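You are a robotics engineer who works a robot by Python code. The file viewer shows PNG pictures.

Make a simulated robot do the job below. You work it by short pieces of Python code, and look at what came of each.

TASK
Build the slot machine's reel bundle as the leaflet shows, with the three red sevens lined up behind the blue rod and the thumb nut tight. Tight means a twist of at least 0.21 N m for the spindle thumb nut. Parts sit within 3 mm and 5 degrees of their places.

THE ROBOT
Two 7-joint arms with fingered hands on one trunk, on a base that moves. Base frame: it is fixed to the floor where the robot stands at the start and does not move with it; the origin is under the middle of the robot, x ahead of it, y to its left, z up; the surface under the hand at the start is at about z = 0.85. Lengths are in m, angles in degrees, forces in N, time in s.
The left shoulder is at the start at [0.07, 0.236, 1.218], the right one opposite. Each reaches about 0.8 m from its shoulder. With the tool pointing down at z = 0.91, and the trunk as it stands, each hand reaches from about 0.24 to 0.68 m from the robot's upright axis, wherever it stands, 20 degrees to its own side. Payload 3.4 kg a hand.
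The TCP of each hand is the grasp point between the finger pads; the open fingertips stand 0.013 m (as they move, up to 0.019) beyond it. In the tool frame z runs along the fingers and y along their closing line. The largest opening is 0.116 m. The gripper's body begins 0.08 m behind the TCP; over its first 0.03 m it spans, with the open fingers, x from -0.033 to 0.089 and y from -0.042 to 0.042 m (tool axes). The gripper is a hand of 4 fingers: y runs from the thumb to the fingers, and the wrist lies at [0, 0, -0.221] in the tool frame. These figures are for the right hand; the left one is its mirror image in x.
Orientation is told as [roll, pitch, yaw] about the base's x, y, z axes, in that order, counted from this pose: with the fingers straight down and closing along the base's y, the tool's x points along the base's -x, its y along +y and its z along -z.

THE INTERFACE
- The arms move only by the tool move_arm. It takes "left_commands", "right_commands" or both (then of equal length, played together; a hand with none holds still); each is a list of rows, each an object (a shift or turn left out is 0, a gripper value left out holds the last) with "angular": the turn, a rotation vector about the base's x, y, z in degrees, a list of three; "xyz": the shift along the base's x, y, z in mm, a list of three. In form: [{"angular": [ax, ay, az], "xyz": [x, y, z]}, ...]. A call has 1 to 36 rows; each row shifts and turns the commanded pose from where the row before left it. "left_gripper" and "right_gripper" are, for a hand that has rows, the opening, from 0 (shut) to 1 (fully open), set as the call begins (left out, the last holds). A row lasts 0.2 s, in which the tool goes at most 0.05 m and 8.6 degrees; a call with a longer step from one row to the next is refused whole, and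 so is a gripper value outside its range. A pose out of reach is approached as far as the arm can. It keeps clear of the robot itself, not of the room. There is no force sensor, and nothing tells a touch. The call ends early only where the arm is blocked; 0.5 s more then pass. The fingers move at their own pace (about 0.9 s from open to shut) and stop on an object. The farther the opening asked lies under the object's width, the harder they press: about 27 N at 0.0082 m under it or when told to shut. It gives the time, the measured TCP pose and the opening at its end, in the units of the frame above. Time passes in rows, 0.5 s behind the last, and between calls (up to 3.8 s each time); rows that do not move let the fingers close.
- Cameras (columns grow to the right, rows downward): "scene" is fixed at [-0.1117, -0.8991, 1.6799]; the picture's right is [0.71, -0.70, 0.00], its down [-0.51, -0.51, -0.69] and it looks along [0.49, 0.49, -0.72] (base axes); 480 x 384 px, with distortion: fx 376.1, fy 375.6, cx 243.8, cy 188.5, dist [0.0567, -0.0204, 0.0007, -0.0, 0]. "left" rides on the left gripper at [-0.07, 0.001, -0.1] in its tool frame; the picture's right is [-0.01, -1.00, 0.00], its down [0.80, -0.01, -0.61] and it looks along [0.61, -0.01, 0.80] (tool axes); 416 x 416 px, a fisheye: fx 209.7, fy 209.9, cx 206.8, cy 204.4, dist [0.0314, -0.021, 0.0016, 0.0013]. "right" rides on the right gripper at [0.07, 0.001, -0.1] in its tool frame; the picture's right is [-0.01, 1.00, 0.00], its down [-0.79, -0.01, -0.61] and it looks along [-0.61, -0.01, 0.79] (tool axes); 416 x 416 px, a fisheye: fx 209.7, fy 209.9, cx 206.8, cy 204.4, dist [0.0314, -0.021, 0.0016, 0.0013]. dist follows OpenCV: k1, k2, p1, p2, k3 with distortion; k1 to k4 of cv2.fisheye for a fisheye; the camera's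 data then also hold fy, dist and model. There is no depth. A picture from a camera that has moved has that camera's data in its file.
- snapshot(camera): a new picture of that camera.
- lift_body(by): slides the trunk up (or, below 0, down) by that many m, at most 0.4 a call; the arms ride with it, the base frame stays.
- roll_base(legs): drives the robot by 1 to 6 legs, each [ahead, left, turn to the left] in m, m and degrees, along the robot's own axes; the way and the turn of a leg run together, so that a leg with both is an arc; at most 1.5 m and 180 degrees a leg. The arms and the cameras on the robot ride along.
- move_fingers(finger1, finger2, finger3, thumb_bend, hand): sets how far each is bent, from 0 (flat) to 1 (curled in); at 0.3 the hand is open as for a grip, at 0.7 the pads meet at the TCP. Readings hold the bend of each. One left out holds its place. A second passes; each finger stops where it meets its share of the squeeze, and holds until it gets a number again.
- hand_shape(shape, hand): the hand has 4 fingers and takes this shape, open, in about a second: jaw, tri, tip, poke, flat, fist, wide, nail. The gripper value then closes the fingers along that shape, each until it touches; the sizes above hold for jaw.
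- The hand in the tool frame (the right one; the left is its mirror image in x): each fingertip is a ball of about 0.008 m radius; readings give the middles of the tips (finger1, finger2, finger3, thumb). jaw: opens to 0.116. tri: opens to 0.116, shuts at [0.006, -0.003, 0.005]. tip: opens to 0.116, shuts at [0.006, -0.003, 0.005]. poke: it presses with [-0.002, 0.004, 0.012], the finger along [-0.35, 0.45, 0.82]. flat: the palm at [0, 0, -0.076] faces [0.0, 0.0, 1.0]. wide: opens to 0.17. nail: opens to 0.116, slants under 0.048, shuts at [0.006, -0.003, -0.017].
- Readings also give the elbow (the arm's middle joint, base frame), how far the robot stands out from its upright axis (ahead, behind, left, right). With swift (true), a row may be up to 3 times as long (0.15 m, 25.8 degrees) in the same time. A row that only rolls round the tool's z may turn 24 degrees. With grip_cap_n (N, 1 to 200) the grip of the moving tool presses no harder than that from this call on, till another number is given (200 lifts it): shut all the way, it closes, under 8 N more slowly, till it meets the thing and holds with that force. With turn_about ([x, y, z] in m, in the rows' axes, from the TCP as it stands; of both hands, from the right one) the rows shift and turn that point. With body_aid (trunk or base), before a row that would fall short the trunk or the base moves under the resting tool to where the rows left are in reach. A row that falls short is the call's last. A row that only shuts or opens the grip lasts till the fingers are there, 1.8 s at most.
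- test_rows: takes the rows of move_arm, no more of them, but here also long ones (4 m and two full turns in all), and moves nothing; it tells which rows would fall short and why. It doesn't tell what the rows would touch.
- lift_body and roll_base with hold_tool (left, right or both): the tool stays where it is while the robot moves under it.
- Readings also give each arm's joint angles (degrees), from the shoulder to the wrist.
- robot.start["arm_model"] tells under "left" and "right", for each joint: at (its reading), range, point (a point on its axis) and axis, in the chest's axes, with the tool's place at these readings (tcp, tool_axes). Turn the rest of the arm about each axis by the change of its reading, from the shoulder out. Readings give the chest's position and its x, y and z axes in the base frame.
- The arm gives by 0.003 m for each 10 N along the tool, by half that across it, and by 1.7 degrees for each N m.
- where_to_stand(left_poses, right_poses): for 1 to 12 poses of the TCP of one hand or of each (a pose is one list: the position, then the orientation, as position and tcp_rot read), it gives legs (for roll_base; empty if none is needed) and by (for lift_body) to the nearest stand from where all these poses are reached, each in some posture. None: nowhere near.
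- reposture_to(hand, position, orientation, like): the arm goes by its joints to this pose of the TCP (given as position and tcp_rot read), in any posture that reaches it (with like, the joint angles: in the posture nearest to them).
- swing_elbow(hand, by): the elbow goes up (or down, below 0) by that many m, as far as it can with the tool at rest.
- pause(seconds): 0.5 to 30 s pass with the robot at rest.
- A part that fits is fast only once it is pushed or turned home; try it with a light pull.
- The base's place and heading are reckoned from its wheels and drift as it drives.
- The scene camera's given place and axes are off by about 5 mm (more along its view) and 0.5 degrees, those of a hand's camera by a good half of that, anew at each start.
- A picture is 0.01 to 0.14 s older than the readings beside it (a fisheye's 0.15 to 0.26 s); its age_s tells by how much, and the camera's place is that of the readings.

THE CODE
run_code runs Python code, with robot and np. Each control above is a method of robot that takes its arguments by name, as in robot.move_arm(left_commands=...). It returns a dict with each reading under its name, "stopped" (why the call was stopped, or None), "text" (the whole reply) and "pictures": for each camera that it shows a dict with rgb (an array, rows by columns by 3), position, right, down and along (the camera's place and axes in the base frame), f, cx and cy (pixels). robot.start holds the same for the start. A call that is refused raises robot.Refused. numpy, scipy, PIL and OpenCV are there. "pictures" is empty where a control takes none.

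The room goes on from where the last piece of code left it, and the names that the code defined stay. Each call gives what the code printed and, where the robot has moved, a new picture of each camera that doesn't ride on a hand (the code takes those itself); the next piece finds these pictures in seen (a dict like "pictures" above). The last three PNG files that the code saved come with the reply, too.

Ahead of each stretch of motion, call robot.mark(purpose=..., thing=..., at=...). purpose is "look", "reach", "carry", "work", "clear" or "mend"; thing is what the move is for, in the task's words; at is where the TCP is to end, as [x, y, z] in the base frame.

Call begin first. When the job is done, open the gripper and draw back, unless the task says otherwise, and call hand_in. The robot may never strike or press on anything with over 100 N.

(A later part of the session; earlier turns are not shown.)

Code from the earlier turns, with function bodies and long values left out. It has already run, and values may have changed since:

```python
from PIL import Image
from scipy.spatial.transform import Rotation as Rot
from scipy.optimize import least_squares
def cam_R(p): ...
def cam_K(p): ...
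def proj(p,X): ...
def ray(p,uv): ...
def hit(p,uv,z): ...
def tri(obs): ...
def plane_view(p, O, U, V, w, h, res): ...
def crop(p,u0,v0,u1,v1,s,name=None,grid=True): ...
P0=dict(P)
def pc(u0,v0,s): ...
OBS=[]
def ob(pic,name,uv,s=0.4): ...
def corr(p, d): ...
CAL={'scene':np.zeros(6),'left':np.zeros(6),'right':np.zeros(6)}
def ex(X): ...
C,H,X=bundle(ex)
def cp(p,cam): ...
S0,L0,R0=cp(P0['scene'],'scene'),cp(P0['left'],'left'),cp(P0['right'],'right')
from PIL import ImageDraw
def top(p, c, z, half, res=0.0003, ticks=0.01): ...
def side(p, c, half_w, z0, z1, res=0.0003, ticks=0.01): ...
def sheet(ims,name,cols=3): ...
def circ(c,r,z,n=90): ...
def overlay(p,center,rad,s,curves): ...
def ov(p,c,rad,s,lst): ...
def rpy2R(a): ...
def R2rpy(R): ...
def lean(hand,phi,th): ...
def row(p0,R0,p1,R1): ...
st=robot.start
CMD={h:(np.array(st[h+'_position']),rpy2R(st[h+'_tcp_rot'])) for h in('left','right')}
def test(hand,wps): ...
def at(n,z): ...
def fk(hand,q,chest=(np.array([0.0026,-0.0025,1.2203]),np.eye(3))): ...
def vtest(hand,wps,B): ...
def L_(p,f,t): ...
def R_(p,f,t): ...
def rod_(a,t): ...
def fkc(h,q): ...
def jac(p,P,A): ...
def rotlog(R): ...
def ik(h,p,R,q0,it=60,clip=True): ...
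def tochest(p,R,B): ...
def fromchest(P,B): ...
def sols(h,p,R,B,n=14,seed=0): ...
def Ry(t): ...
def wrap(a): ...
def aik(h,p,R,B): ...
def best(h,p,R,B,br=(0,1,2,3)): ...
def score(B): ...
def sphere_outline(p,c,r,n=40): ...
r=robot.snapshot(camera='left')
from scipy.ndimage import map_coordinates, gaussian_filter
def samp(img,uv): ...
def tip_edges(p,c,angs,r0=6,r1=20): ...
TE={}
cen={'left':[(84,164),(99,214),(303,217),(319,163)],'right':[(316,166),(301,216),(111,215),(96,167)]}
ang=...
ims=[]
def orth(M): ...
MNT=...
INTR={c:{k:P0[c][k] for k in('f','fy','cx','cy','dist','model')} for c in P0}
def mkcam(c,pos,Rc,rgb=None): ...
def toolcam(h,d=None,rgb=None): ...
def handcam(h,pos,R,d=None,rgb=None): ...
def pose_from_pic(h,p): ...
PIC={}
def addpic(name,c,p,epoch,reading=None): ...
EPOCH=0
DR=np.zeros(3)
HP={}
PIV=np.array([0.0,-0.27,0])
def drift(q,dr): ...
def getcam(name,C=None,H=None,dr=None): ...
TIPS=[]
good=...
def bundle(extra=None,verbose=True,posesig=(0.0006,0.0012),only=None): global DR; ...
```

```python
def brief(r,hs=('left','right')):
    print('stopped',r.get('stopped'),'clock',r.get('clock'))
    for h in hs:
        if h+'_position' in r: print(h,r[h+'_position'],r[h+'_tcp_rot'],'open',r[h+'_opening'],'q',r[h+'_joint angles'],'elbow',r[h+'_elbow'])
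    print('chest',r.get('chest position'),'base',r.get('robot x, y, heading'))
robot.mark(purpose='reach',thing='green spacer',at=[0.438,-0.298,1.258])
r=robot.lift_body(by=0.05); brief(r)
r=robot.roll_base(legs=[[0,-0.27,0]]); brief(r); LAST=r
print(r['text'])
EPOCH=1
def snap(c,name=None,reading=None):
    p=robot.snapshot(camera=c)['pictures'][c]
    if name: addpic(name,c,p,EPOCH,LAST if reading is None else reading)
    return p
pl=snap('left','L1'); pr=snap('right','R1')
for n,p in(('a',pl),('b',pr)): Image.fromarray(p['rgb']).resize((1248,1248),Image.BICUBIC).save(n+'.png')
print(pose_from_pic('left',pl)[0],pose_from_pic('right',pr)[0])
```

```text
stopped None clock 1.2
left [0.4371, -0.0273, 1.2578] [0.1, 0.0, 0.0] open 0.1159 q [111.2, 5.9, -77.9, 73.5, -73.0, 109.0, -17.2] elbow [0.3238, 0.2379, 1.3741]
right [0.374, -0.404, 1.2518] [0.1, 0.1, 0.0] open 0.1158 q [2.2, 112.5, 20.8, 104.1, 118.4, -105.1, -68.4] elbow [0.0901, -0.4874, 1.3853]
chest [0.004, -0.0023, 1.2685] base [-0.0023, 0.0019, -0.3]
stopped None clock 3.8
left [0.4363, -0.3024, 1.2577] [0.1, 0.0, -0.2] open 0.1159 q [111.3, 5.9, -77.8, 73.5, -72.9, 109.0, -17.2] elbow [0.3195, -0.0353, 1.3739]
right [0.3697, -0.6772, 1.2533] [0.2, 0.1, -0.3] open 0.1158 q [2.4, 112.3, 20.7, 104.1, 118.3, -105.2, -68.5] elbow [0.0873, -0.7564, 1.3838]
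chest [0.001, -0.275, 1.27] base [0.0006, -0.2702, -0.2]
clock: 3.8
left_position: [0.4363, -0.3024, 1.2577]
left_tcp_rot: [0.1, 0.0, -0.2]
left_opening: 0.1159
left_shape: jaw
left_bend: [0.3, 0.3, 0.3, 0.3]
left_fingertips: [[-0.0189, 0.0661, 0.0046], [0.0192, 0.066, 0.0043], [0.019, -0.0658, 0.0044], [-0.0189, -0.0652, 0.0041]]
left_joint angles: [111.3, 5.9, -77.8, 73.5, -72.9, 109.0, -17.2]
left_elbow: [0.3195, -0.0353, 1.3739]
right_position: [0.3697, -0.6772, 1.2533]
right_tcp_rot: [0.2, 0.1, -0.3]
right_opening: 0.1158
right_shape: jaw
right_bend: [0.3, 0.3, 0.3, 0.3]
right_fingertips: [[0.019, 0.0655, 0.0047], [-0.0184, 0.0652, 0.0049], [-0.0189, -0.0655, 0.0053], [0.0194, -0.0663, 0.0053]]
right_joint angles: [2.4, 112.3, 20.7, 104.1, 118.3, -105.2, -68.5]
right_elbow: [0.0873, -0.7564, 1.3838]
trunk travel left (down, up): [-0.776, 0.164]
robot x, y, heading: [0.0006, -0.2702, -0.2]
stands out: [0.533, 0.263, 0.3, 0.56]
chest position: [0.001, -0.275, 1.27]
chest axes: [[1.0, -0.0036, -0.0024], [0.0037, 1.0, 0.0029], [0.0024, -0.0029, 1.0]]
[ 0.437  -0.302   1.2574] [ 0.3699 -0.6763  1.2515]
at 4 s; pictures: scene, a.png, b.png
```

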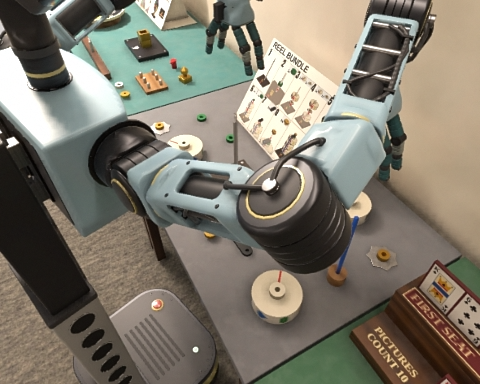

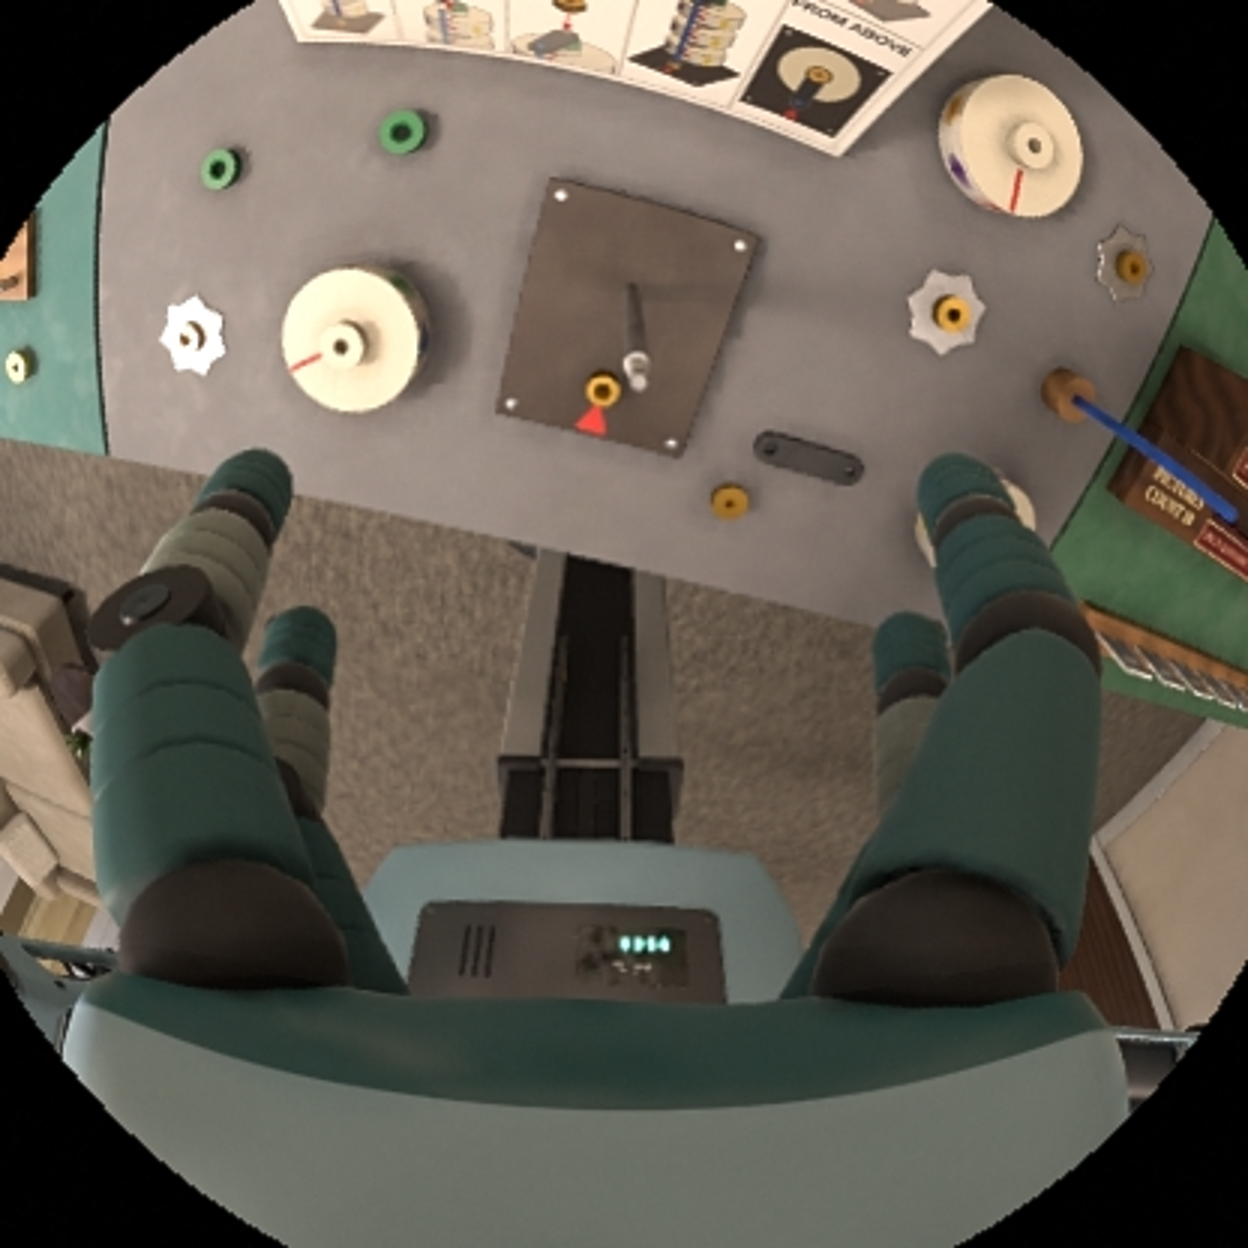

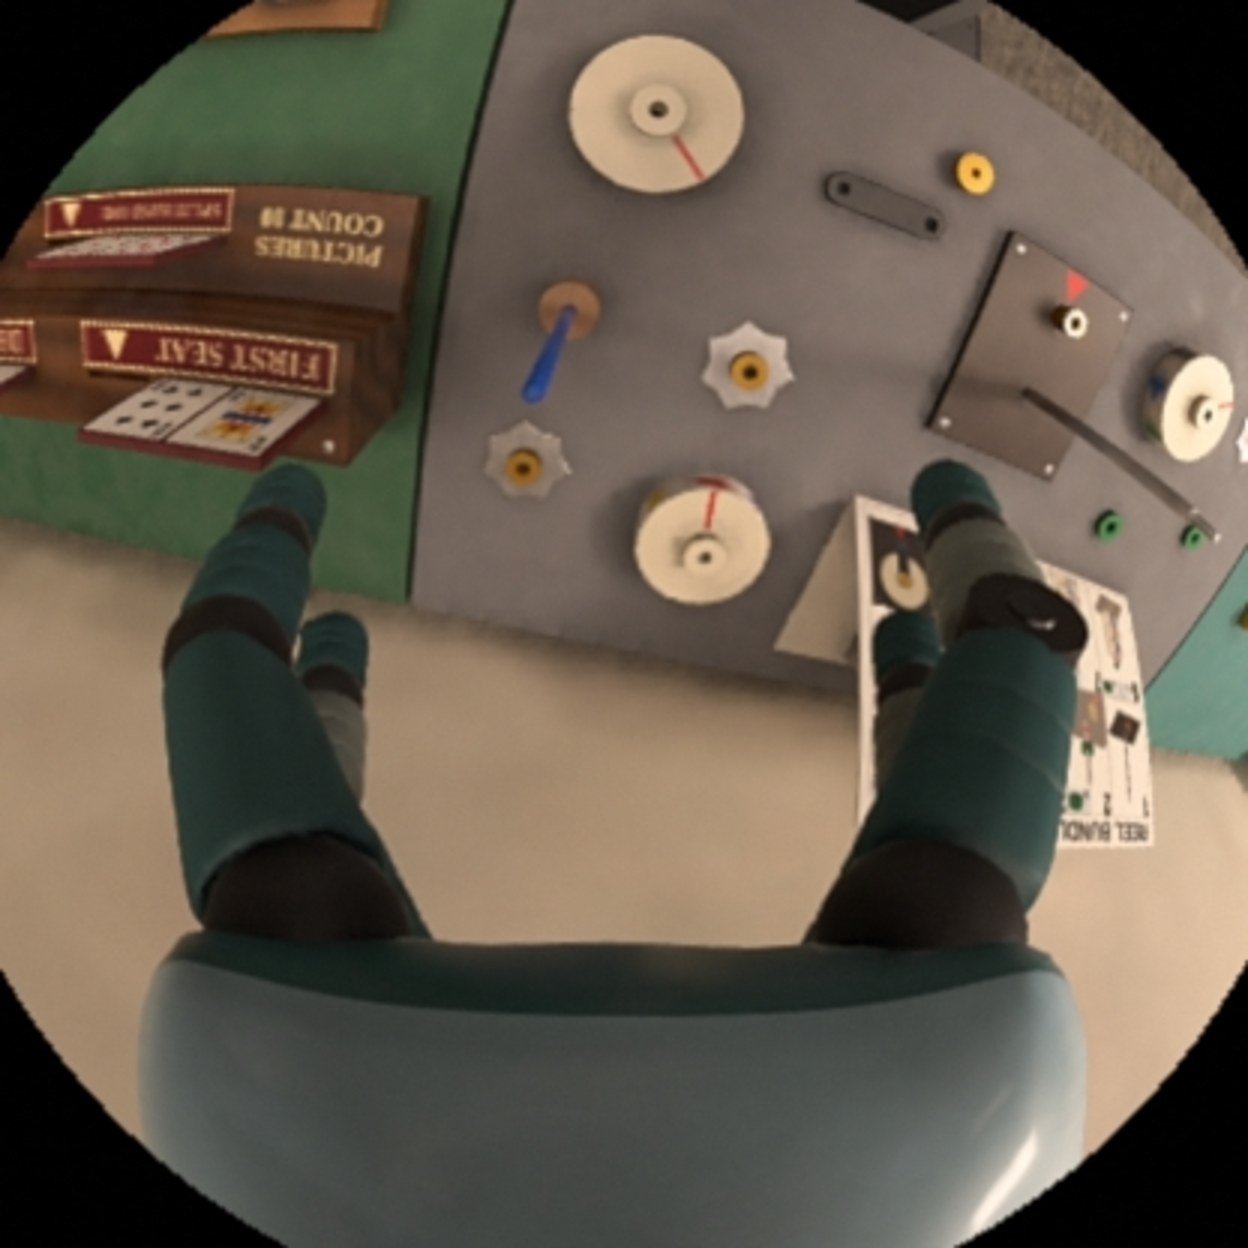

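```python
HOLE=dict(g1=.007,g2=.007,star1=.0065,star2=.0065,star3=.0065,reelA=.0065,reelB=.0065,reelC=.0065,nut=.004,sock=.0065,link1=.005,link2=.006,sFL=-.004,sFR=-.004,sNL=-.004,sNR=-.004)
def blob(p,Xw,rad,search=0.008):
    # centre of a round hole (rad>0: dark) or screw head (rad<0: bright), found in a top view at its height
    res=abs(rad)/12; half=abs(rad)*2.2+search
    im=plane_view(p,[Xw[0]+half,Xw[1]+half,Xw[2]],[0,-1,0],[-1,0,0],2*half,2*half,res).astype(float).mean(2)
    if rad>0: im=-im
    f=gaussian_filter(im,7)-gaussian_filter(im,14); n=half/res
    yy,xx=np.mgrid[:im.shape[0],:im.shape[1]]
    f[np.hypot(xx-n,yy-n)>search/res]=-1e9
    cy,cx=np.unravel_index(f.argmax(),f.shape); cx=float(cx);cy=float(cy)
    for _ in range(4):
        rr=np.hypot(xx-cx,yy-cy); ring=np.median(im[(rr>16)&(rr<20)]); core=np.median(im[rr<6])
        w=np.clip((im-ring)/(core-ring+1e-9)-0.3,0,0.4)*(rr<18)
        if w.sum()<1e-6: return None,0
        cx,cy=(w*xx).sum()/w.sum(),(w*yy).sum()/w.sum()
    Pw=np.array([Xw[0]+half-cy*res,Xw[1]+half-cx*res,Xw[2]])
    return Pw,core-ring
def auto(pic,names,search=0.008,show='c.png',s=0.3):
    p=getcam(pic); ims=[]
    OBS[:]=[o for o in OBS if not(o[0]==pic and o[1] in names)]
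    for n in names:
        Pw,c=blob(p,X[n],HOLE[n],search)
        if Pw is None: print('no',n); continue
        uv=proj(p,Pw)[0]; ob(pic,n,uv,s)
        im=overlay(p,Pw,12,7,[circ(Pw,abs(HOLE[n]),Pw[2],16)]); ImageDraw.Draw(im).text((2,2),'%s %.1f %.1f'%(n,*((Pw-X[n])[:2]*1000)),fill=(255,255,0)); ims.append(im)
    if show: sheet(ims,show,8)
    return ims
ims=auto('L1',['g1','g2','star1','star2','star3','reelB','reelC','nut','sock','link1','link2','sFL','sFR','sNL','sNR'],0.012,None)
ims+=auto('R1',['g1','star1','star2','reelA','reelB','reelC','nut','sock','link1','link2','sFL','sFR','sNL','sNR'],0.012,None)
sheet(ims,'c.png',8)
S1=dict(getcam('S0')); S1['rgb']=seen['scene']['rgb']
BR=np.array([0.549,-0.463,0.850]);TR=np.array([0.696,-0.502,1.113]); Ul=np.array([0.2639,0.9646,0]); Vl=(TR-BR)/np.linalg.norm(TR-BR)
def leaf(p,res=0.0003): return Image.fromarray(plane_view(p,TR+Ul*0.43+Vl*0.005,-Ul,-Vl,0.44,0.32,res))
leaf(S1).save('a.png'); leaf(getcam('L1')).save('b.png')
```

```text
at 4 s; pictures: c.png, a.png, b.png
```

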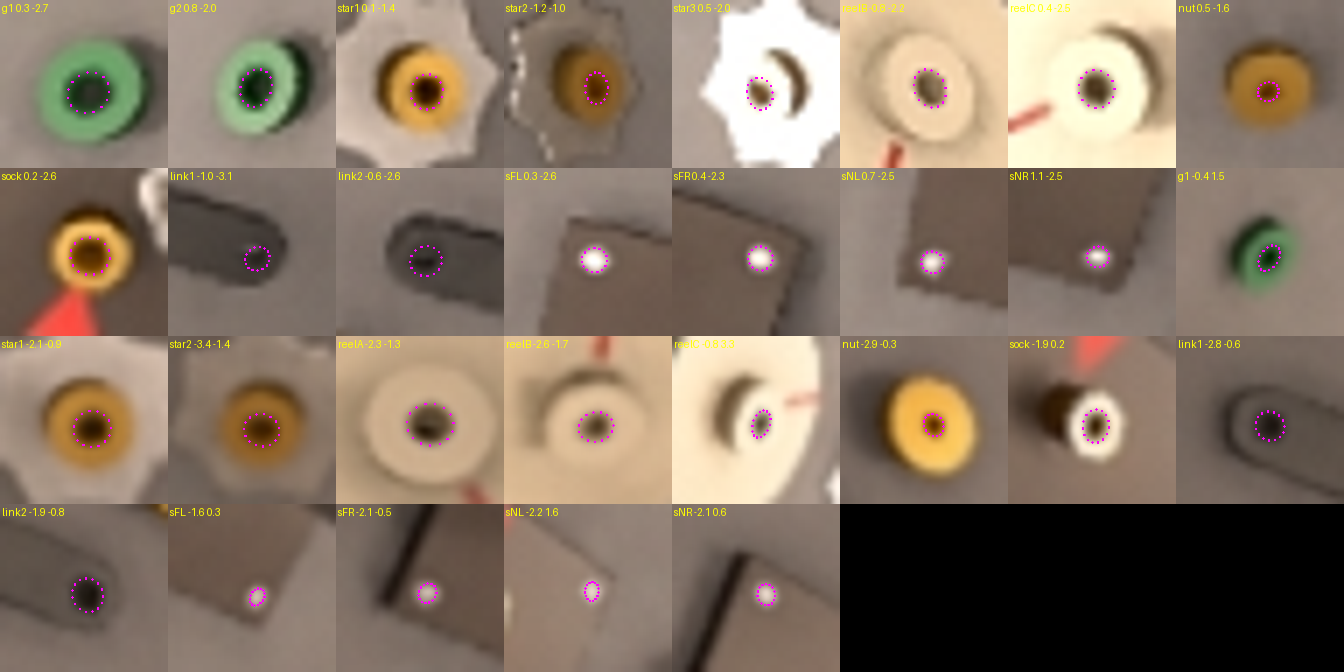

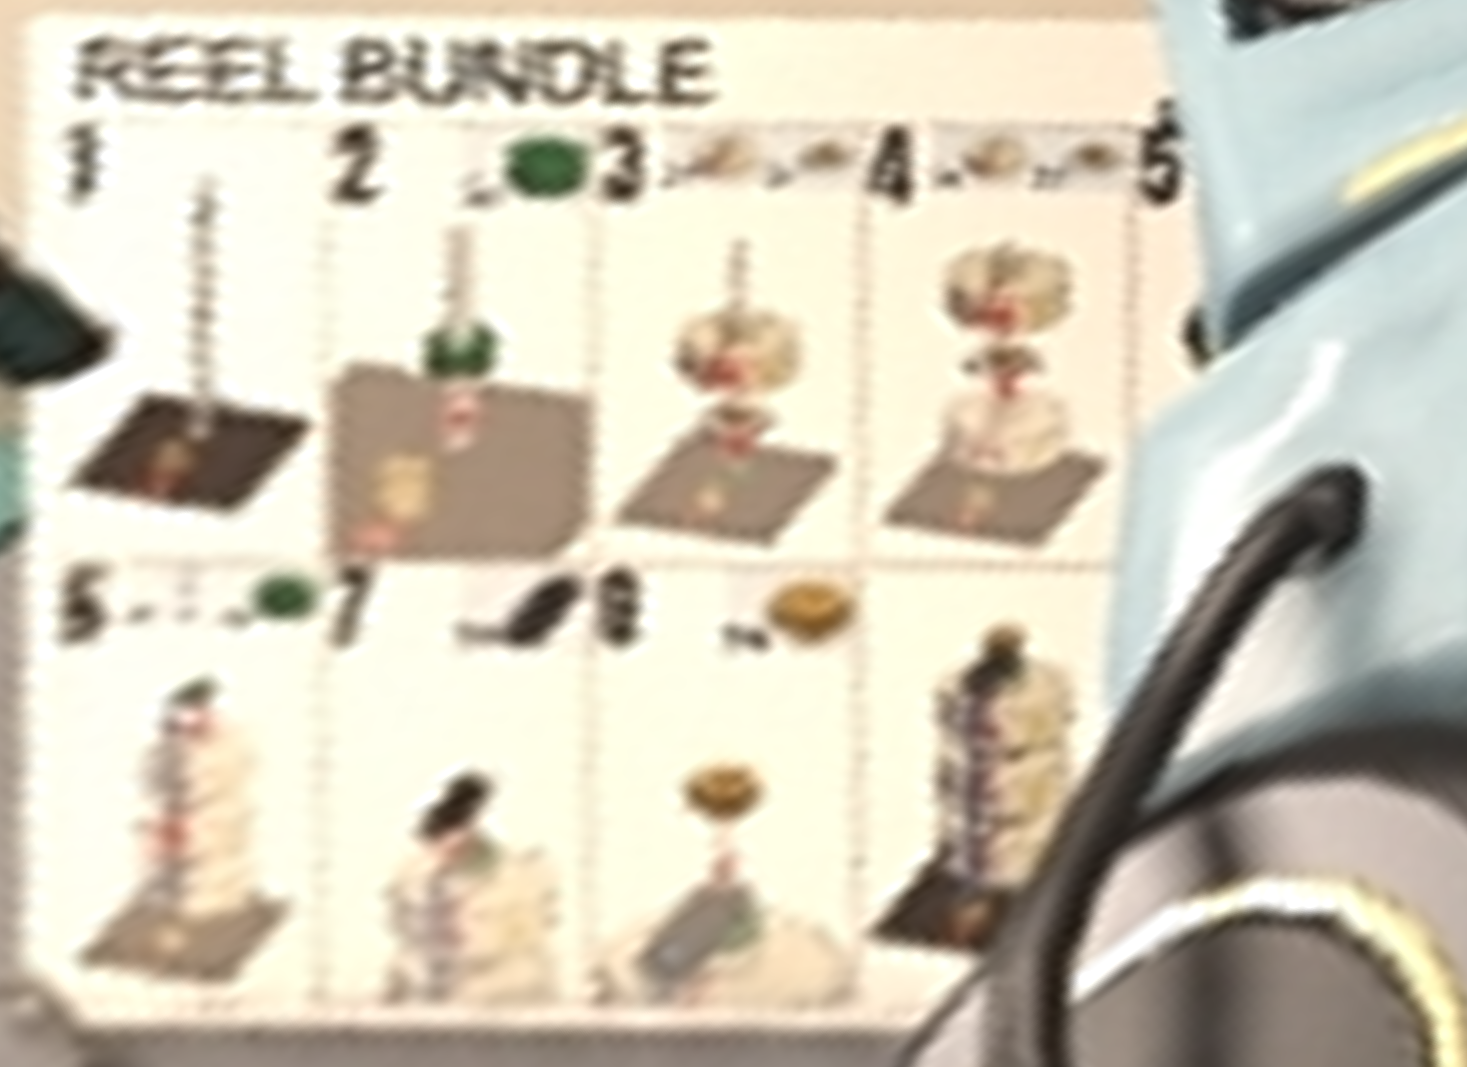

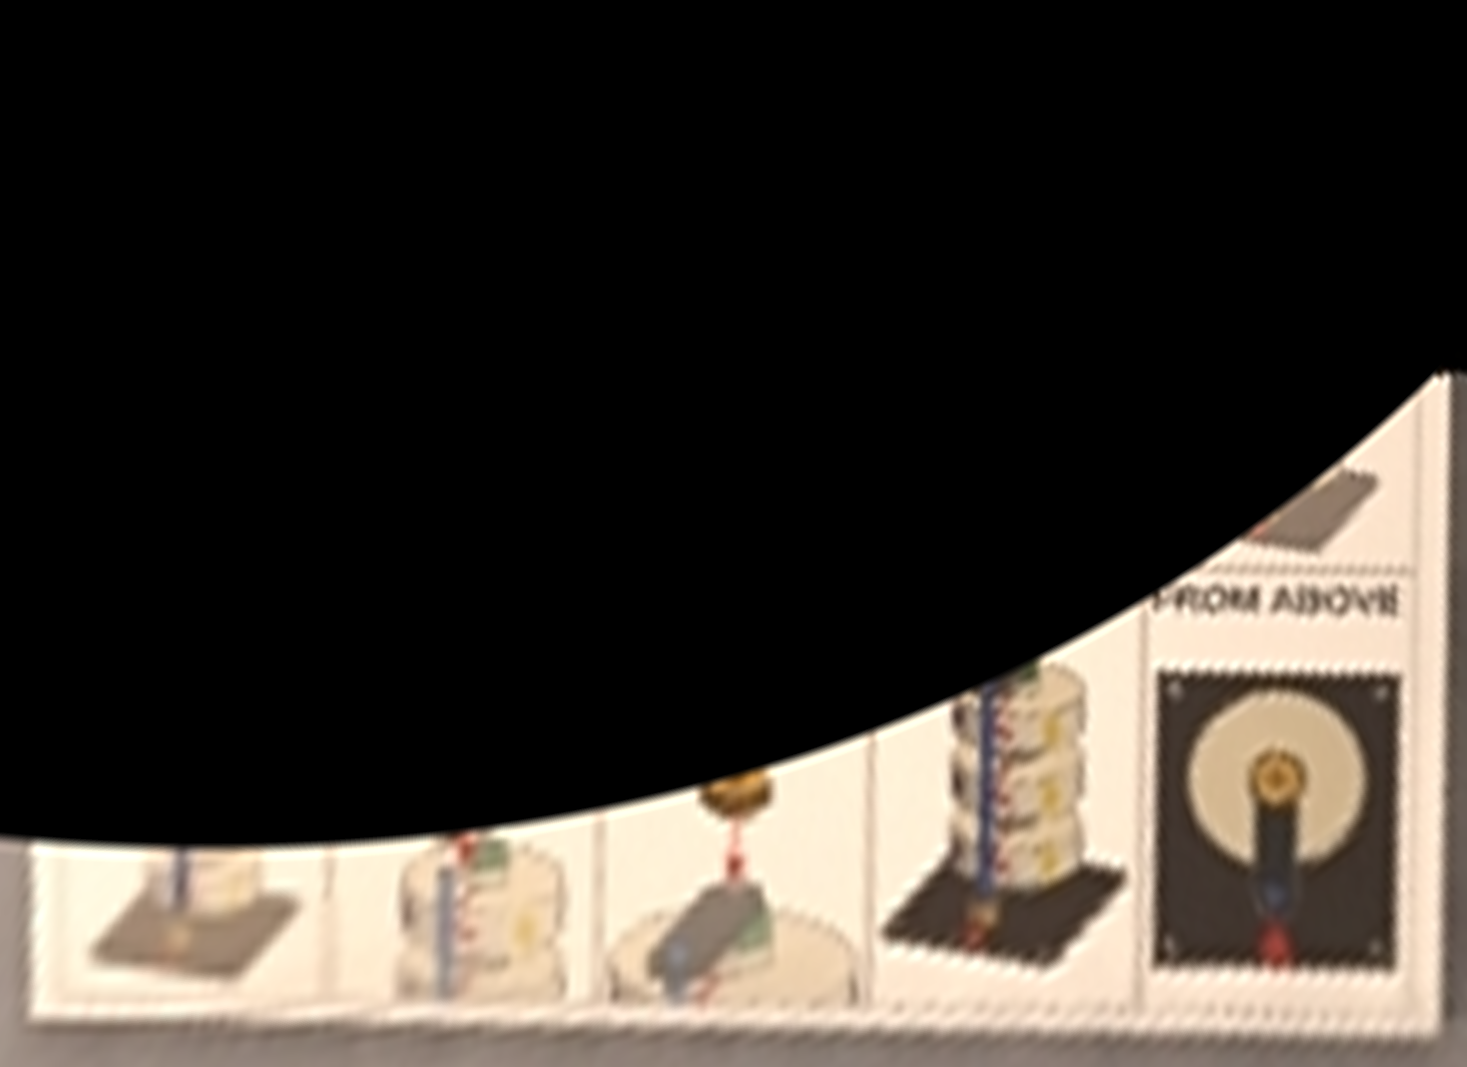

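```python
OBS[:]=[o for o in OBS if not(o[0]=='L1' and o[1] in('link1','link2'))]
auto('L0',['g1','g2','star3','reelC','sFL','sFR','sNL','sock'],0.005,None); auto('R0',['reelA','nut','link1','link2','star1','star2','reelB','sFR','sNR','sNL','sock','reelC','star3','g2'],0.005,None)
bundle(ex)
L1,R1=getcam('L1'),getcam('R1')
def spin_curves(c=None):
    c=X['tip'] if c is None else c
    return [circ(c,0.004,c[2],16),circ(c,0.006,X['shoulder'][2]-0.001,20),circ(c,0.006,0.8565,12)]
sheet([overlay(L1,X['shoulder'],30,10,spin_curves()),overlay(R1,X['shoulder'],30,10,spin_curves()),overlay(R1,X['rodt'],30,10,[circ(X['rodt'],0.005,X['rodt'][2],16),circ(X['rodb'],0.005,X['rodb'][2],16)]),overlay(L1,X['rodt']-[0,0,0.1],30,10,[circ(X['rodt'],0.005,X['rodt'][2],16),circ(X['rodb'],0.005,X['rodb'][2],16)])],'a.png',2)
for h in('left','right'): CMD[h]=(np.array(LAST[h+'_position']),rpy2R(LAST[h+'_tcp_rot']))
BS=(0,-0.272,0,0.05)
for f in(150,165,180):
    print(f,best('left',at('g2',0.855),lean('left',f,40),BS))
print(test('left',[L_([0.48,-0.12,1.17],75,15),L_(at('g2',0.93),160,40),L_(at('g2',0.855),160,40),L_(at('g2',0.93),160,40),L_([0.45,-0.22,1.14],145,40),L_(at('tip',1.14),135,40),L_(at('tip',0.863),135,40)]))
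```

```text
scene [-1.   2.1  2.2] [-0.32 -0.25 -0.39] sd [2.8 2.7 2.9]
left [3.6 0.1 9.3] [-0.1   0.15  0.03] sd [0.4 0.6 0.8]
right [ 0.7 -0.3  0.1] [-0.15 -0.16 -0.17] sd [0.4 0.6 0.8]
drift [-0.7 -1.6] -0.12 rtip 0.0075
L0 [ 0.5 -0.1 -0.1] [ 0.01 -0.04  0.02]
R0 [-0.4  0.1 -0. ] [0.04 0.04 0.01]
L1 [-0.4  0.1  0.4] [-0.02  0.04 -0.02]
R1 [ 0.4 -0.1 -0.2] [-0.06 -0.04 -0.01]
g1 [ 0.564  -0.1419  0.857 ] [1.5 1.3 1.9] 4 0.1 R1
g2 [0.5683 0.0204 0.857 ] [1.7 1.8 1.9] 4 0.2 S0
link1 [ 0.2811 -0.5085  0.8545] [1.3 0.9 1.8] 4 0.2 L0
link2 [ 0.2989 -0.4322  0.8545] [1.3 0.9 1.8] 4 0.2 L0
nut [ 0.2485 -0.4005  0.8619] [1.3 0.9 1.9] 4 0.1 S0
reelA [ 0.236  -0.6507  0.8965] [1.3 0.9 1.5] 4 0.2 L0
reelB [ 0.5882 -0.6065  0.8965] [1.4 1.  1.5] 4 0.1 R0
reelC [ 0.4049 -0.0924  0.8965] [1.4 1.3 1.5] 4 0.2 R1
rodb [ 0.3823 -0.7154  0.8761] [2.6 2.1 3.9] 2 0.0 S0
rodt [ 0.3833 -0.7152  1.0836] [1.9 2.  2.3] 2 0.2 S0
sFL [ 0.5035 -0.2598  0.8579] [1.3 1.  1.6] 4 0.1 L1
sFR [ 0.4676 -0.3918  0.8578] [1.2 0.9 1.6] 5 0.2 R0
sNL [ 0.3382 -0.2145  0.8579] [1.3 1.1 1.6] 5 0.2 S0
sNR [ 0.3027 -0.3465  0.8579] [1.3 1.  1.6] 4 0.2 L1
sbase [ 0.4297 -0.3111  0.8585] [1.2 1.3 3.3] 3 0.8 R0
shoulder [ 0.4297 -0.3111  1.0829] [1.2 1.3 2. ] 2 0.6 L0
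sock [ 0.3542 -0.2904  0.8805] [1.2 1.  1.6] 5 0.1 R0
star1 [ 0.4345 -0.5747  0.8621] [1.2 0.8 1.7] 5 0.2 L0
star2 [ 0.5186 -0.7616  0.8621] [1.5 1.2 1.7] 4 0.2 R0
star3 [0.4266 0.08   0.8621] [1.7 2.  1.7] 3 0.2 R0
tip [ 0.4297 -0.3111  1.1085] [1.2 1.3 1.6] 3 0.7 L0
150 (np.float64(43.439734558758595), array([   9.8287,   20.8819,    1.7981,   84.3996,   44.0265,  -62.4188, -128.5434]), array([0.1418, 0.0618, 1.0238]))
165 (np.float64(47.254303791437174), array([   6.4749,   24.2808,   -5.4935,   90.7572,   32.2936,  -55.5155, -101.7054]), array([0.1266, 0.0734, 1.0247]))
180 (np.float64(49.12613868593148), array([  7.3096,  28.2053, -15.0377,  93.8769,  17.3255, -55.0243, -71.494 ]), array([0.1286, 0.0861, 1.0313]))
every row is in reach
left fingertips at the last pose, as now bent (base frame): [[0.373, -0.347, 0.848], [0.394, -0.368, 0.873], [0.487, -0.274, 0.873], [0.467, -0.254, 0.848]]
at 4 s; pictures: scene, a.png
```

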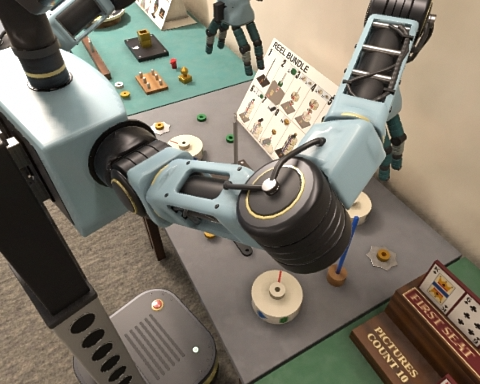

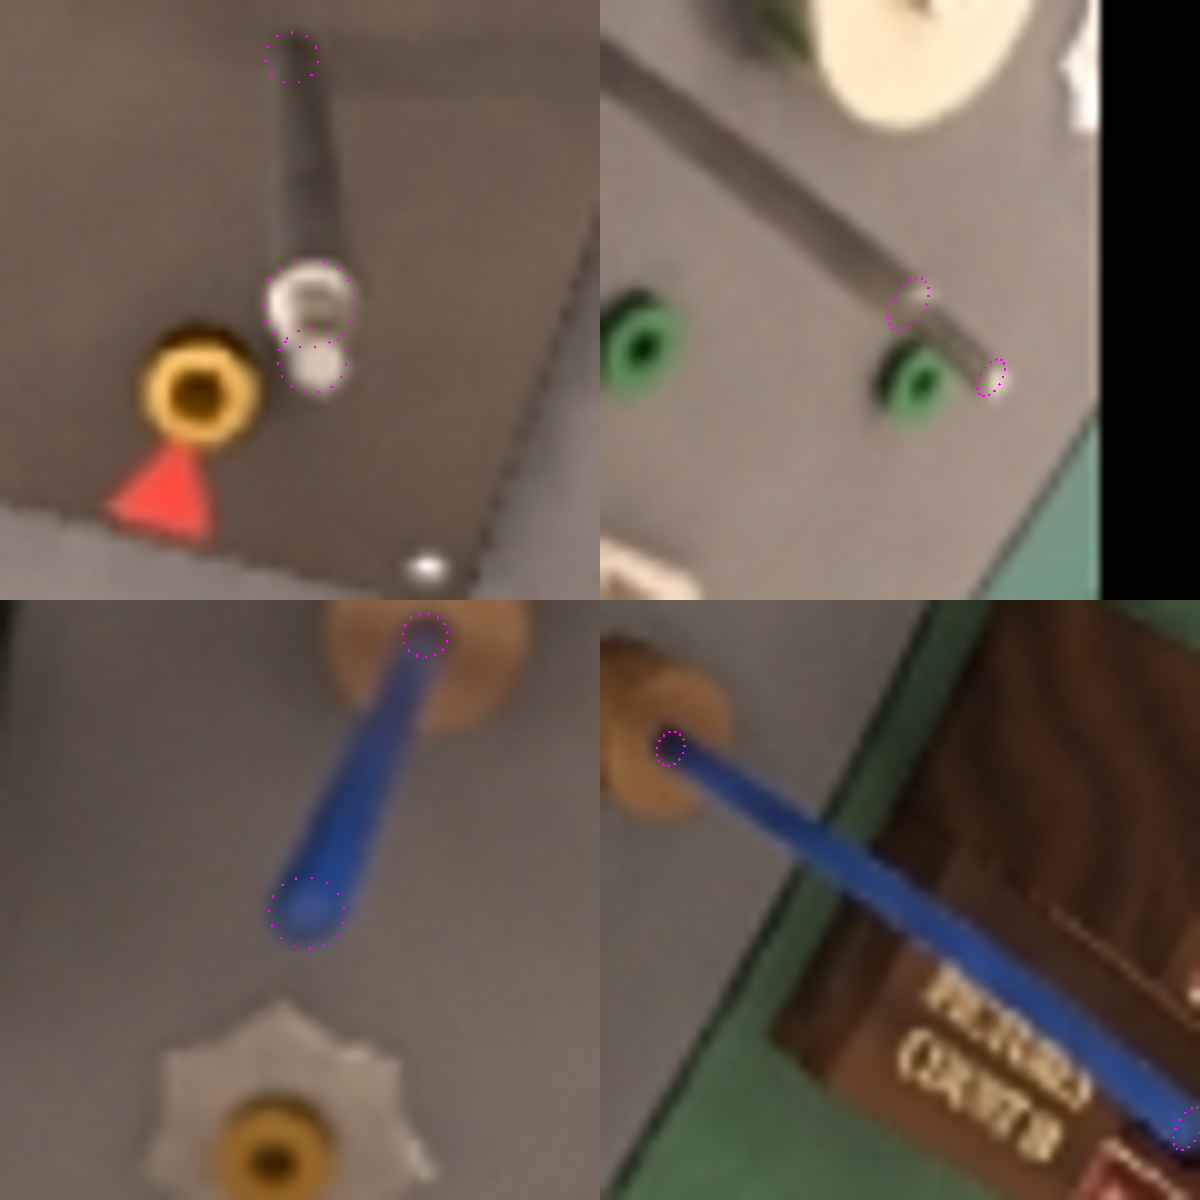

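```python
def add_from_overlay(pic,name,center,rad,s,xy,sig=0.4):
    u,v=proj(getcam(pic),center)[0]; u0,v0=int(u-rad),int(v-rad)
    return (pic,name,(u0+xy[0]/s-.5,v0+xy[1]/s-.5),sig)
new=[add_from_overlay('L1','tip',X['shoulder'],30,10,(317,365),0.3),add_from_overlay('R1','tip',X['shoulder'],30,10,(396,379),0.5),add_from_overlay('L1','shoulder',X['shoulder'],30,10,(312,302),0.5),
     add_from_overlay('R1','rodt',X['rodt'],30,10,(307,312),0.5)]
for o in new: ob(*o)
bundle(ex,only=['tip','shoulder','rodt','g2'])
def jpath(h,q0,q1,B,n=11):
    for t in np.linspace(0,1,n):
        q=np.array(q0)*(1-t)+np.array(q1)*t; p,T,P_,A_=fkc(h,q)
        print('%.1f'%t,'tcp',np.round(fromchest(p,B),3),'wrist',np.round(fromchest(P_[5],B),3),'elb',np.round(fromchest(P_[3],B),3),'z',np.round(T[:,2],2))
tp=np.array([0.535,0.03,0.935]); Rr=lean('left',165,40)
Q,m,E,W,S=aik('left',tp,Rr,BS)
for b in range(4):
    for j in range(0,60,2):
        if m[b,j]>25: print(b,j,np.round(Q[b,j]),np.round(E[j],2),int(m[b,j]))
```

```text
scene [-1.1  2.1  2.4] [-0.33 -0.25 -0.37] sd [2.7 2.7 2.8]
left [3.6 0.2 9.4] [-0.1   0.15  0.05] sd [0.4 0.6 0.8]
right [ 0.8 -0.2  0.1] [-0.13 -0.17 -0.16] sd [0.4 0.6 0.8]
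drift [-0.6 -1.7] -0.12 rtip 0.0075
L0 [ 0.4 -0.1 -0.1] [ 0.01 -0.04  0.02]
R0 [-0.4  0.1  0. ] [0.04 0.04 0.01]
L1 [-0.4  0.1  0.4] [-0.03  0.04 -0.02]
R1 [ 0.4 -0.1 -0.2] [-0.06 -0.04 -0.01]
g2 [0.5683 0.0202 0.857 ] [1.6 1.7 1.9] 4 0.2 S0
rodt [ 0.3831 -0.7152  1.0836] [1.2 1.  2.3] 3 0.2 R0
shoulder [ 0.4295 -0.3116  1.0821] [0.8 0.7 1.8] 3 0.7 L0
tip [ 0.4294 -0.3116  1.1094] [0.8 0.7 1.2] 5 1.3 L0
0 2 [   3.   12.   11.  109.   26.  -77. -111.] [0.11 0.02 1.01] 34
0 4 [   2.   22.    5.  109.   32.  -72. -102.] [0.11 0.07 1.02] 34
0 6 [  1.  32.  -1. 109.  36. -67. -94.] [0.1  0.11 1.04] 34
0 8 [  2.  42.  -7. 109.  40. -61. -86.] [0.11 0.14 1.07] 34
0 10 [  5.  52. -16. 109.  44. -55. -78.] [0.11 0.17 1.1 ] 34
0 12 [ 12.  62. -28. 109.  46. -48. -69.] [0.12 0.2  1.14] 34
0 14 [ 27.  70. -49. 109.  47. -42. -60.] [0.14 0.21 1.18] 34
0 16 [ 58.  74. -84. 109.  47. -35. -50.] [0.16 0.22 1.22] 34
1 10 [   5.   52.  -16.  109. -136.   55.  102.] [0.11 0.17 1.1 ] 27
1 12 [  12.   62.  -28.  109. -134.   48.  111.] [0.12 0.2  1.14] 30
1 14 [  27.   70.  -49.  109. -133.   42.  120.] [0.14 0.21 1.18] 31
1 16 [  58.   74.  -84.  109. -133.   35.  130.] [0.16 0.22 1.22] 30
at 4 s; pictures: none, as the robot has not moved
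```

```python
q0=LAST['left_joint angles']
jpath('left',q0,Q[0,12],BS); print()
for nm,(p,Rq) in dict(top=L_(at('tip',1.15),140,40),reeltop=L_(at('tip',1.175),147,40),bot=L_(at('tip',0.865),140,40),reelC=L_(at('reelC',0.89),90,40)).items():
    Q2,m2,E2,W,S=aik('left',p,Rq,BS)
    for b in(0,1):
        print(nm,b,[(j,int(m2[b,j])) for j in range(0,24,2)], np.round(Q2[b,10]))
print()
for nm,(p,Rq) in dict(star1h=R_(at('star1',0.93)+[-0.03,0,0],170,40),star1=R_(at('star1',0.86),170,40),top=R_(at('tip',1.15),200,40),bot=R_(at('tip',0.875),200,40),reelB=R_(at('reelB',0.89),185,40),reeltop=R_(at('tip',1.175),175,40)).items():
    Q2,m2,E2,W,S=aik('right',p,Rq,BS)
    for b in(0,1):
        print(nm,b,[(j,int(m2[b,j])) for j in range(40,60,2)], np.round(Q2[b,50]),np.round(E2[50],2))
```

```text
0.0 tcp [ 0.434 -0.3    1.263] wrist [ 0.433 -0.299  1.484] elb [ 0.323 -0.036  1.376] z [ 0. -0. -1.]
0.1 tcp [ 0.411 -0.349  1.251] wrist [ 0.465 -0.261  1.447] elb [ 0.336 -0.009  1.333] z [-0.24 -0.4  -0.88]
0.2 tcp [ 0.404 -0.38   1.277] wrist [ 0.49  -0.22   1.404] elb [0.339 0.018 1.288] z [-0.39 -0.72 -0.57]
0.3 tcp [ 0.428 -0.381  1.318] wrist [ 0.506 -0.178  1.357] elb [0.331 0.045 1.245] z [-0.35 -0.92 -0.18]
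0.4 tcp [ 0.483 -0.351  1.347] wrist [ 0.513 -0.135  1.309] elb [0.314 0.071 1.205] z [-0.14 -0.98  0.17]
0.5 tcp [ 0.553 -0.295  1.344] wrist [ 0.51  -0.094  1.261] elb [0.289 0.096 1.172] z [ 0.19 -0.91  0.37]
0.6 tcp [ 0.617 -0.221  1.3  ] wrist [ 0.499 -0.054  1.217] elb [0.259 0.12  1.146] z [ 0.53 -0.76  0.38]
0.7 tcp [ 0.656 -0.143  1.221] wrist [ 0.479 -0.017  1.178] elb [0.224 0.143 1.129] z [ 0.8  -0.57  0.19]
0.8 tcp [ 0.656 -0.072  1.121] wrist [0.455 0.016 1.146] elb [0.188 0.163 1.123] z [ 0.91 -0.4  -0.11]
0.9 tcp [ 0.614 -0.013  1.02 ] wrist [0.426 0.044 1.122] elb [0.154 0.181 1.125] z [ 0.85 -0.26 -0.46]
1.0 tcp [0.536 0.029 0.936] wrist [0.398 0.066 1.105] elb [0.124 0.198 1.136] z [ 0.62 -0.17 -0.76]

top 0 [(0, -2), (2, 0), (4, 2), (6, 7), (8, 14), (10, 18), (12, 18), (14, 18), (16, 18), (18, 18), (20, 18), (22, 18)] [ 64.  23. -58. 126.  50. -93. -45.]
top 1 [(0, -13), (2, -1), (4, 2), (6, 7), (8, 14), (10, 18), (12, 18), (14, 18), (16, 18), (18, 16), (20, 13), (22, 9)] [  64.   23.  -58.  126. -130.   93.  135.]
reeltop 0 [(0, -6), (2, -5), (4, -3), (6, 0), (8, 6), (10, 13), (12, 19), (14, 19), (16, 19), (18, 19), (20, 19), (22, 19)] [  68.   18.  -57.  125.   49. -101.  -38.]
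reeltop 1 [(0, -11), (2, -8), (4, -3), (6, 0), (8, 6), (10, 13), (12, 19), (14, 18), (16, 14), (18, 10), (20, 7), (22, 5)] [  68.   18.  -57.  125. -131.  101.  142.]
bot 0 [(0, 25), (2, 33), (4, 36), (6, 36), (8, 36), (10, 36), (12, 36), (14, 36), (16, 28), (18, 18), (20, 10), (22, 3)] [ 41.  29. -84. 107.  15. -55. -42.]
bot 1 [(0, -13), (2, -10), (4, -7), (6, -4), (8, -2), (10, 0), (12, 0), (14, 1), (16, 0), (18, -3), (20, -1), (22, -3)] [  41.   29.  -84.  107. -165.   55.  138.]
reelC 0 [(0, -7), (2, -1), (4, 3), (6, 7), (8, 9), (10, 11), (12, 11), (14, 10), (16, 6), (18, 0), (20, -5), (22, -5)] [   8.   49.  -25.  103.   85.  -72. -161.]
reelC 1 [(0, 3), (2, 9), (4, 17), (6, 25), (8, 33), (10, 41), (12, 41), (14, 41), (16, 41), (18, 32), (20, 10), (22, -5)] [  8.  49. -25. 103. -95.  72.  19.]

star1h 0 [(40, -20), (42, -3), (44, 6), (46, 6), (48, 6), (50, 6), (52, 6), (54, 6), (56, 6), (58, 6)] [-29.  53.  -4. 138.  10. -67. -35.] [ 0.01 -0.72  1.11]
star1h 1 [(40, -20), (42, -6), (44, -7), (46, -5), (48, -5), (50, -6), (52, -7), (54, -9), (56, -10), (58, -12)] [ -29.   53.   -4.  138. -170.   67.  145.] [ 0.01 -0.72  1.11]
star1 0 [(40, 2), (42, 22), (44, 22), (46, 22), (48, 22), (50, 22), (52, 22), (54, 22), (56, 22), (58, 22)] [-17.  50. -19. 122.   4. -58. -32.] [ 0.04 -0.71  1.09]
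star1 1 [(40, -12), (42, -12), (44, -11), (46, -11), (48, -11), (50, -12), (52, -12), (54, -13), (56, -14), (58, -14)] [ -17.   50.  -19.  122. -176.   58.  148.] [ 0.04 -0.71  1.09]
top 0 [(40, 8), (42, 8), (44, 8), (46, 8), (48, 8), (50, 8), (52, 2), (54, -2), (56, -6), (58, -8)] [  61.   29.  -55.  135.   45. -106.  -30.] [ 0.3  -0.62  1.16]
top 1 [(40, -4), (42, 0), (44, 3), (46, 8), (48, 8), (50, 8), (52, 2), (54, -2), (56, -6), (58, -13)] [  61.   29.  -55.  135. -135.  106.  150.] [ 0.3  -0.62  1.16]
bot 0 [(40, 7), (42, 16), (44, 26), (46, 27), (48, 27), (50, 27), (52, 27), (54, 27), (56, 27), (58, 27)] [ 37.  37. -82. 117.   5. -67. -23.] [ 0.21 -0.65  1.08]
bot 1 [(40, 0), (42, -1), (44, -2), (46, -5), (48, -7), (50, -10), (52, -13), (54, -15), (56, -12), (58, -9)] [  37.   37.  -82.  117. -175.   67.  157.] [ 0.21 -0.65  1.08]
reelB 0 [(40, 15), (42, 36), (44, 47), (46, 47), (48, 47), (50, 47), (52, 47), (54, 47), (56, 44), (58, 35)] [ 18.  47. -29.  91.  37. -49. -70.] [ 0.15 -0.7   1.09]
reelB 1 [(40, 6), (42, 21), (44, 26), (46, 25), (48, 23), (50, 21), (52, 17), (54, 13), (56, 9), (58, 4)] [  18.   47.  -29.   91. -143.   49.  110.] [ 0.15 -0.7   1.09]
reeltop 0 [(40, 17), (42, 17), (44, 12), (46, 3), (48, -4), (50, -11), (52, -16), (54, -19), (56, -19), (58, -17)] [  68.   15.  -59.  127.   38. -127.   -9.] [ 0.33 -0.55  1.18]
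reeltop 1 [(40, 9), (42, 7), (44, 3), (46, -1), (48, -7), (50, -11), (52, -16), (54, -19), (56, -19), (58, -17)] [  68.   15.  -59.  127. -142.  127.  171.] [ 0.33 -0.55  1.18]
at 4 s; pictures: none, as the robot has not moved
```

```python
robot.mark(purpose='reach',thing='green spacer',at=[0.568,0.020,0.857])
r=robot.hand_shape(shape='tip',hand='left'); print(r['left_fingertips'],r['left_bend'],r['left_opening'])
r=robot.reposture_to(hand='left',position=[float(v) for v in tp],orientation=[float(v) for v in R2rpy(Rr)],like=[float(v) for v in Q[0,12]]); brief(r); LAST=r
CMD['left']=(tp.copy(),Rr.copy()); print(R2rpy(Rr))
pl=snap('left','L2'); print(pose_from_pic('left',pl)[0])
Image.fromarray(pl['rgb']).resize((1248,1248),Image.BICUBIC).rotate(180).save('a.png')
leaf(getcam('L2')).save('b.png')
```

```text
[[-0.0189, 0.0661, 0.0046], [0.0192, 0.066, 0.0043], [0.019, -0.0658, 0.0044], [-0.0189, -0.0652, 0.0041]] [0.3, 0.3, 0.3, 0.3] 0.1159
stopped None clock 8.3
left [0.5357, 0.0296, 0.9359] [0.1, 39.9, 165.1] open 0.116 q [13.1, 62.9, -29.6, 109.8, 46.4, -48.1, -68.1] elbow [0.1246, 0.2042, 1.1381]
right [0.3704, -0.6746, 1.2548] [0.1, 0.1, -0.2] open 0.1158 q [2.2, 112.6, 20.8, 103.8, 118.4, -105.2, -68.7] elbow [0.0898, -0.7575, 1.3814]
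chest [-0.0008, -0.2707, 1.2675] base [0.0006, -0.2702, -0.2]
[  0.  40. 165.]
[0.5366 0.0302 0.9332]
at 8 s; pictures: scene, a.png, b.png
```

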